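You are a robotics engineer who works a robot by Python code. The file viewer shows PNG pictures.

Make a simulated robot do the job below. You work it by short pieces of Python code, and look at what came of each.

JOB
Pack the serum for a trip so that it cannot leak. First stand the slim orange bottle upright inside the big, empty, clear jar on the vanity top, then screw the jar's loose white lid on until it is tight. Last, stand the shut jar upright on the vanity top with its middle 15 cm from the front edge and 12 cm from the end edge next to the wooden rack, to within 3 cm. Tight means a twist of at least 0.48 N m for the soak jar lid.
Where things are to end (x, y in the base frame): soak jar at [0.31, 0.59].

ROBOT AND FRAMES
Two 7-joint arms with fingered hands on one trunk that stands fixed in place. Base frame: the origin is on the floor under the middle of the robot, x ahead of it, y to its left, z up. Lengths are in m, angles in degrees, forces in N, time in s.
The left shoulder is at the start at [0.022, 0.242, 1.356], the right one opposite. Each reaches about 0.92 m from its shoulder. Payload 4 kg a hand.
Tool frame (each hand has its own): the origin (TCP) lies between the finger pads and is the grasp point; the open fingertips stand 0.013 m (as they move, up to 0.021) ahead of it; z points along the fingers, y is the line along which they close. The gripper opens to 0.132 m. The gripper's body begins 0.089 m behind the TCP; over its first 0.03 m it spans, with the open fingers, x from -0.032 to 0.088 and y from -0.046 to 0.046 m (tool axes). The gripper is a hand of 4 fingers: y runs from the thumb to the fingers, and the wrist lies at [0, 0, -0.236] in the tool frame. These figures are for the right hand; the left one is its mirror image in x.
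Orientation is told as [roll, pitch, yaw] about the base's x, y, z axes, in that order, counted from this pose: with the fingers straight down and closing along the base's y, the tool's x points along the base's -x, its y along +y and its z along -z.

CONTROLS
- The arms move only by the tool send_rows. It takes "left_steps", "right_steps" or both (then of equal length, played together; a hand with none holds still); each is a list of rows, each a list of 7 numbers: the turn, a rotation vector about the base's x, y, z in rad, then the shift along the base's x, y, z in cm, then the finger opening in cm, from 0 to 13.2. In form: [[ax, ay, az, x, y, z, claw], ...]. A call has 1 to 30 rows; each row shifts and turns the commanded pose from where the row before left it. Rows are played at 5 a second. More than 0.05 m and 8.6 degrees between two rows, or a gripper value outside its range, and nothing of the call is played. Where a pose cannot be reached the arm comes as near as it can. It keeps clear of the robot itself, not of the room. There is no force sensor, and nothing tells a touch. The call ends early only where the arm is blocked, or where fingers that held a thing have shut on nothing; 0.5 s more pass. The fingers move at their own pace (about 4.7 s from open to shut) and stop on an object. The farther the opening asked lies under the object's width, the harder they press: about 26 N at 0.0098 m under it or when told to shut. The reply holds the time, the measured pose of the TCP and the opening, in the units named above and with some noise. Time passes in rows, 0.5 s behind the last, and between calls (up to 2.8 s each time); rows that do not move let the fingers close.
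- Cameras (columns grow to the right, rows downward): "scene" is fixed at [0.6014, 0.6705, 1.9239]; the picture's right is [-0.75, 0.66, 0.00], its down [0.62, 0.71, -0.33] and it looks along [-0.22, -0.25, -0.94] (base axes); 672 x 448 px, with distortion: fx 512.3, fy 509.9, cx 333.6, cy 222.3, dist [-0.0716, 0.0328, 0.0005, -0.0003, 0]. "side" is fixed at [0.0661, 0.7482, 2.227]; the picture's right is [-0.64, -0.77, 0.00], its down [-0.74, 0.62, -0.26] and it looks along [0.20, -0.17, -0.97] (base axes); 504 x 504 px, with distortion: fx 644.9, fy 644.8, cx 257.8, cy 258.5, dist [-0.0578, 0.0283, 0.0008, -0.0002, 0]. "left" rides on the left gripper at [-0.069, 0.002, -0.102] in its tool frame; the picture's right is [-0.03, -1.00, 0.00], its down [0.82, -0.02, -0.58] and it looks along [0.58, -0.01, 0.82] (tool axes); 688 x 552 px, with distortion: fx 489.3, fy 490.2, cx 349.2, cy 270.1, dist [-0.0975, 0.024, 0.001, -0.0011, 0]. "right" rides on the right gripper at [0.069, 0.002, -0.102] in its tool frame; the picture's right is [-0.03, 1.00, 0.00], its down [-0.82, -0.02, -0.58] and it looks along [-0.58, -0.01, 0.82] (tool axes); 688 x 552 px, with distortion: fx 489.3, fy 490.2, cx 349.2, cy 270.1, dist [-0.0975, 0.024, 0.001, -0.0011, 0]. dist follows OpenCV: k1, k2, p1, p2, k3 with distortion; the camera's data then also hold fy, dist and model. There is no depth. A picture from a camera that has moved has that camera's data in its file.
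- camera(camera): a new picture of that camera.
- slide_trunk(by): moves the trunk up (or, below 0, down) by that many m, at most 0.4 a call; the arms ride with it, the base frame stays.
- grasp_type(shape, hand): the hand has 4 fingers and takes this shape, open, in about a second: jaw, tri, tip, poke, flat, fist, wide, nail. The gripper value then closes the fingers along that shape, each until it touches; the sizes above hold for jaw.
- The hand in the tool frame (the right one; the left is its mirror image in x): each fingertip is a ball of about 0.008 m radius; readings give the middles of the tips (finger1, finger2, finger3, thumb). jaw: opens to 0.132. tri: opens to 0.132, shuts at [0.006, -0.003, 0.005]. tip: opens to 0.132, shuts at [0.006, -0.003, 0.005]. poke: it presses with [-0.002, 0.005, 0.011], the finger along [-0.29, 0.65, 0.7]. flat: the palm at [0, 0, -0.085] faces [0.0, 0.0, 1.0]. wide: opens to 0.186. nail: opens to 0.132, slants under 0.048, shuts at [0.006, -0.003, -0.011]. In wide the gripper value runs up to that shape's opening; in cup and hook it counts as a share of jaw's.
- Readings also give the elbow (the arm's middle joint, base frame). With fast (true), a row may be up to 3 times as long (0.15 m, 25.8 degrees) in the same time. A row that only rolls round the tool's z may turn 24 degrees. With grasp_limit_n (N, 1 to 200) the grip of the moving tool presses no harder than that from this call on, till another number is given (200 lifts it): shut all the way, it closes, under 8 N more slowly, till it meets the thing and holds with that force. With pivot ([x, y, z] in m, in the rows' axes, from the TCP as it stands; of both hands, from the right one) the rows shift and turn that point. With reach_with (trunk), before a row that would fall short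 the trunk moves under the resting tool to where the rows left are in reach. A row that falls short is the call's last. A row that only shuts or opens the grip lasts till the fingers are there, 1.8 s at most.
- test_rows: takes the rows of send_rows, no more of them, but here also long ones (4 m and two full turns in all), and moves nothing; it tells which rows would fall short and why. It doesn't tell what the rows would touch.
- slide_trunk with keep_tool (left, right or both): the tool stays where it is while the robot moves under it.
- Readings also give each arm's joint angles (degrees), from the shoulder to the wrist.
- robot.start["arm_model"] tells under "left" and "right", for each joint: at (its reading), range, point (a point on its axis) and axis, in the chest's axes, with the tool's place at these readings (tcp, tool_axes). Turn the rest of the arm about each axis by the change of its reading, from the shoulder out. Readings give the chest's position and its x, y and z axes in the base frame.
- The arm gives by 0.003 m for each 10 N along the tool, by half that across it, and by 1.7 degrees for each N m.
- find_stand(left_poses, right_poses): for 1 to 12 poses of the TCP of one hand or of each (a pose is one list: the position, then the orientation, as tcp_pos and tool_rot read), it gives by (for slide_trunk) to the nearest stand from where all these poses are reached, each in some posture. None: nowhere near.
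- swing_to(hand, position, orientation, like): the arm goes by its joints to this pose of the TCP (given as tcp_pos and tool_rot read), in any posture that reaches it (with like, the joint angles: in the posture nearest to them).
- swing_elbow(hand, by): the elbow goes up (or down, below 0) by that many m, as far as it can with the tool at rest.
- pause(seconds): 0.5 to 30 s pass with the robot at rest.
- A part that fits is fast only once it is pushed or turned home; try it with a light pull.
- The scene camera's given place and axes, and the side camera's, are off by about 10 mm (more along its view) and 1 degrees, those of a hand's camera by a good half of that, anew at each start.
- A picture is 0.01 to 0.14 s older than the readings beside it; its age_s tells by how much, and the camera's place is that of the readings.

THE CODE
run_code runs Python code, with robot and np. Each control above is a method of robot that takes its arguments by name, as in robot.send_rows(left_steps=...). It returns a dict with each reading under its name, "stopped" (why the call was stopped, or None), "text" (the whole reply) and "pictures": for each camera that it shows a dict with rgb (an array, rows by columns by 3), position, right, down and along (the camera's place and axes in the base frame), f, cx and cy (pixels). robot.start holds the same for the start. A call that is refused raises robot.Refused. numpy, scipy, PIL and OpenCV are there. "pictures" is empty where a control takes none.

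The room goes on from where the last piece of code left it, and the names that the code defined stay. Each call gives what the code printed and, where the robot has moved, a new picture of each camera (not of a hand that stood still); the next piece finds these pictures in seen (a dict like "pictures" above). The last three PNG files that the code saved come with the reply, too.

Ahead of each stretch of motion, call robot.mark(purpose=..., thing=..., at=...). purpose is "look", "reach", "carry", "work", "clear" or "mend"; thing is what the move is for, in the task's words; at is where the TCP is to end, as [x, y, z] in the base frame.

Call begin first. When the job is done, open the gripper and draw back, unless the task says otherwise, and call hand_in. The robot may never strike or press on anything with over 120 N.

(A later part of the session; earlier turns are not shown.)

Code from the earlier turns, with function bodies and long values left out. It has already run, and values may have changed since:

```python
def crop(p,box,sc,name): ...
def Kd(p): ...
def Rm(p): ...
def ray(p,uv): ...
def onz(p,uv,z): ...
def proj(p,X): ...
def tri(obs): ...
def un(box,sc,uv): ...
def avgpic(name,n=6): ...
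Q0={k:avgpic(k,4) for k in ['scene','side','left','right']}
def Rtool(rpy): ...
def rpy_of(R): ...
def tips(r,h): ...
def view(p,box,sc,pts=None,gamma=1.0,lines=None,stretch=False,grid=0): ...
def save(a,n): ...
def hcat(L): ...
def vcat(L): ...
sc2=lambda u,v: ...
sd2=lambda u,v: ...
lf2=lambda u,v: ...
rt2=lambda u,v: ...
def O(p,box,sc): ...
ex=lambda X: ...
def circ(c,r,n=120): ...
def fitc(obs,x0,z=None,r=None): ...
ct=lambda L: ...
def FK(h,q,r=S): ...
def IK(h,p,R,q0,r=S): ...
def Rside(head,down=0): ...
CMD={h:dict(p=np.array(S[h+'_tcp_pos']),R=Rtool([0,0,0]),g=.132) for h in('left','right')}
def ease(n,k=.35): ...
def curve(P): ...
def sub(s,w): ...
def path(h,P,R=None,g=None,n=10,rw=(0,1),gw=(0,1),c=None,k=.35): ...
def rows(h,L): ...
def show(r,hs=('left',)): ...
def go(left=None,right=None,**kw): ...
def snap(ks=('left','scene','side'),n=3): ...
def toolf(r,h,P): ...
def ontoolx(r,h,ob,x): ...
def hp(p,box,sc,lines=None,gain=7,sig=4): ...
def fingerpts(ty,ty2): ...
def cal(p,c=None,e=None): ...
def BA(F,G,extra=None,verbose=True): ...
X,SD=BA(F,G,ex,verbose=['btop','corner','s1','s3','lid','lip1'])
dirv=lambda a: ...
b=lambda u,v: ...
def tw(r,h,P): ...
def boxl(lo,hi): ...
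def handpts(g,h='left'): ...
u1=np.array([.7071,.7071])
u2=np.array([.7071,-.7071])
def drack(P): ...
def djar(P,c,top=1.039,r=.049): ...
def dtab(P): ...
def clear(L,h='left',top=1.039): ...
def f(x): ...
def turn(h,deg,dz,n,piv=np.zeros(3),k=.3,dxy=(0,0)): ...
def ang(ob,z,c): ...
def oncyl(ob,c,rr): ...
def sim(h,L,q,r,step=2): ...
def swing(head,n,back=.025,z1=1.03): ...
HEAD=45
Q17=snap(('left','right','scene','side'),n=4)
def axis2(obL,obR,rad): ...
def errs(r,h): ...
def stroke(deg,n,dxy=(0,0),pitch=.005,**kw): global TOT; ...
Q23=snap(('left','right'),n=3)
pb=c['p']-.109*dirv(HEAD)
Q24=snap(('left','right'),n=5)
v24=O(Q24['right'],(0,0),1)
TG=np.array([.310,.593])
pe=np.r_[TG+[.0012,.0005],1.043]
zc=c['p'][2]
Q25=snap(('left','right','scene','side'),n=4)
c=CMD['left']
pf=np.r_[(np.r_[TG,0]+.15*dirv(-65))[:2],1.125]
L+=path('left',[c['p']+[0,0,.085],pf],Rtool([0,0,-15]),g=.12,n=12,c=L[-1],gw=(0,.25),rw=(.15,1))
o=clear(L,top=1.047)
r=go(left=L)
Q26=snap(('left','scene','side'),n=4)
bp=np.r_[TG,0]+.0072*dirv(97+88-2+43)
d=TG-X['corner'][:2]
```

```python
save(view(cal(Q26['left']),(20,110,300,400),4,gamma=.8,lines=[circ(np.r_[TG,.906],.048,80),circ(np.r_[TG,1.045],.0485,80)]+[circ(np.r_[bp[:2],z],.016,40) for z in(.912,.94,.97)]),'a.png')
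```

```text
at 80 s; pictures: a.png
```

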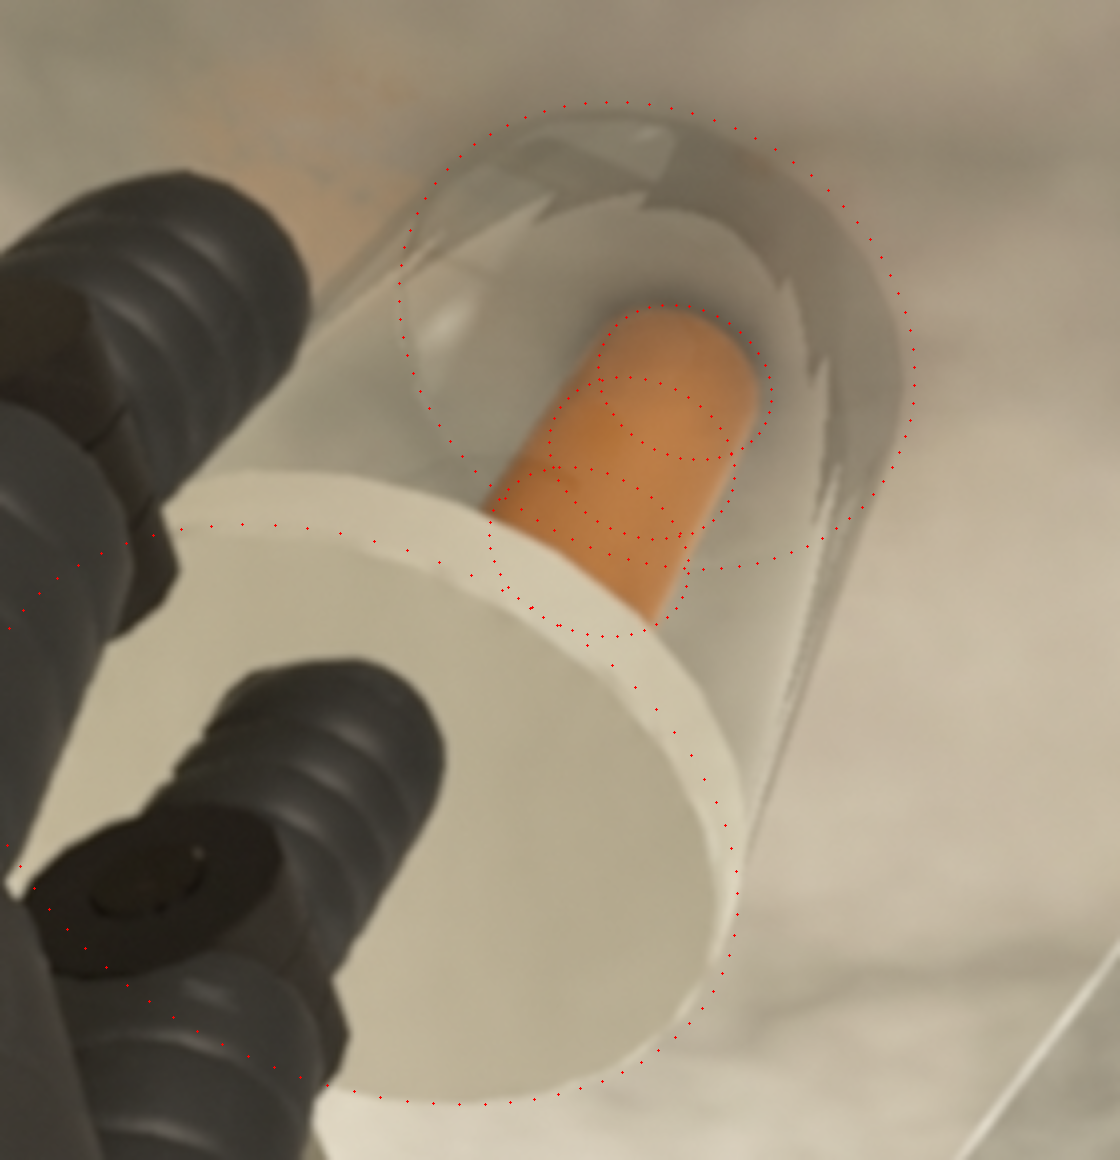

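Request:
hand_in()

```text
Handed in.
```

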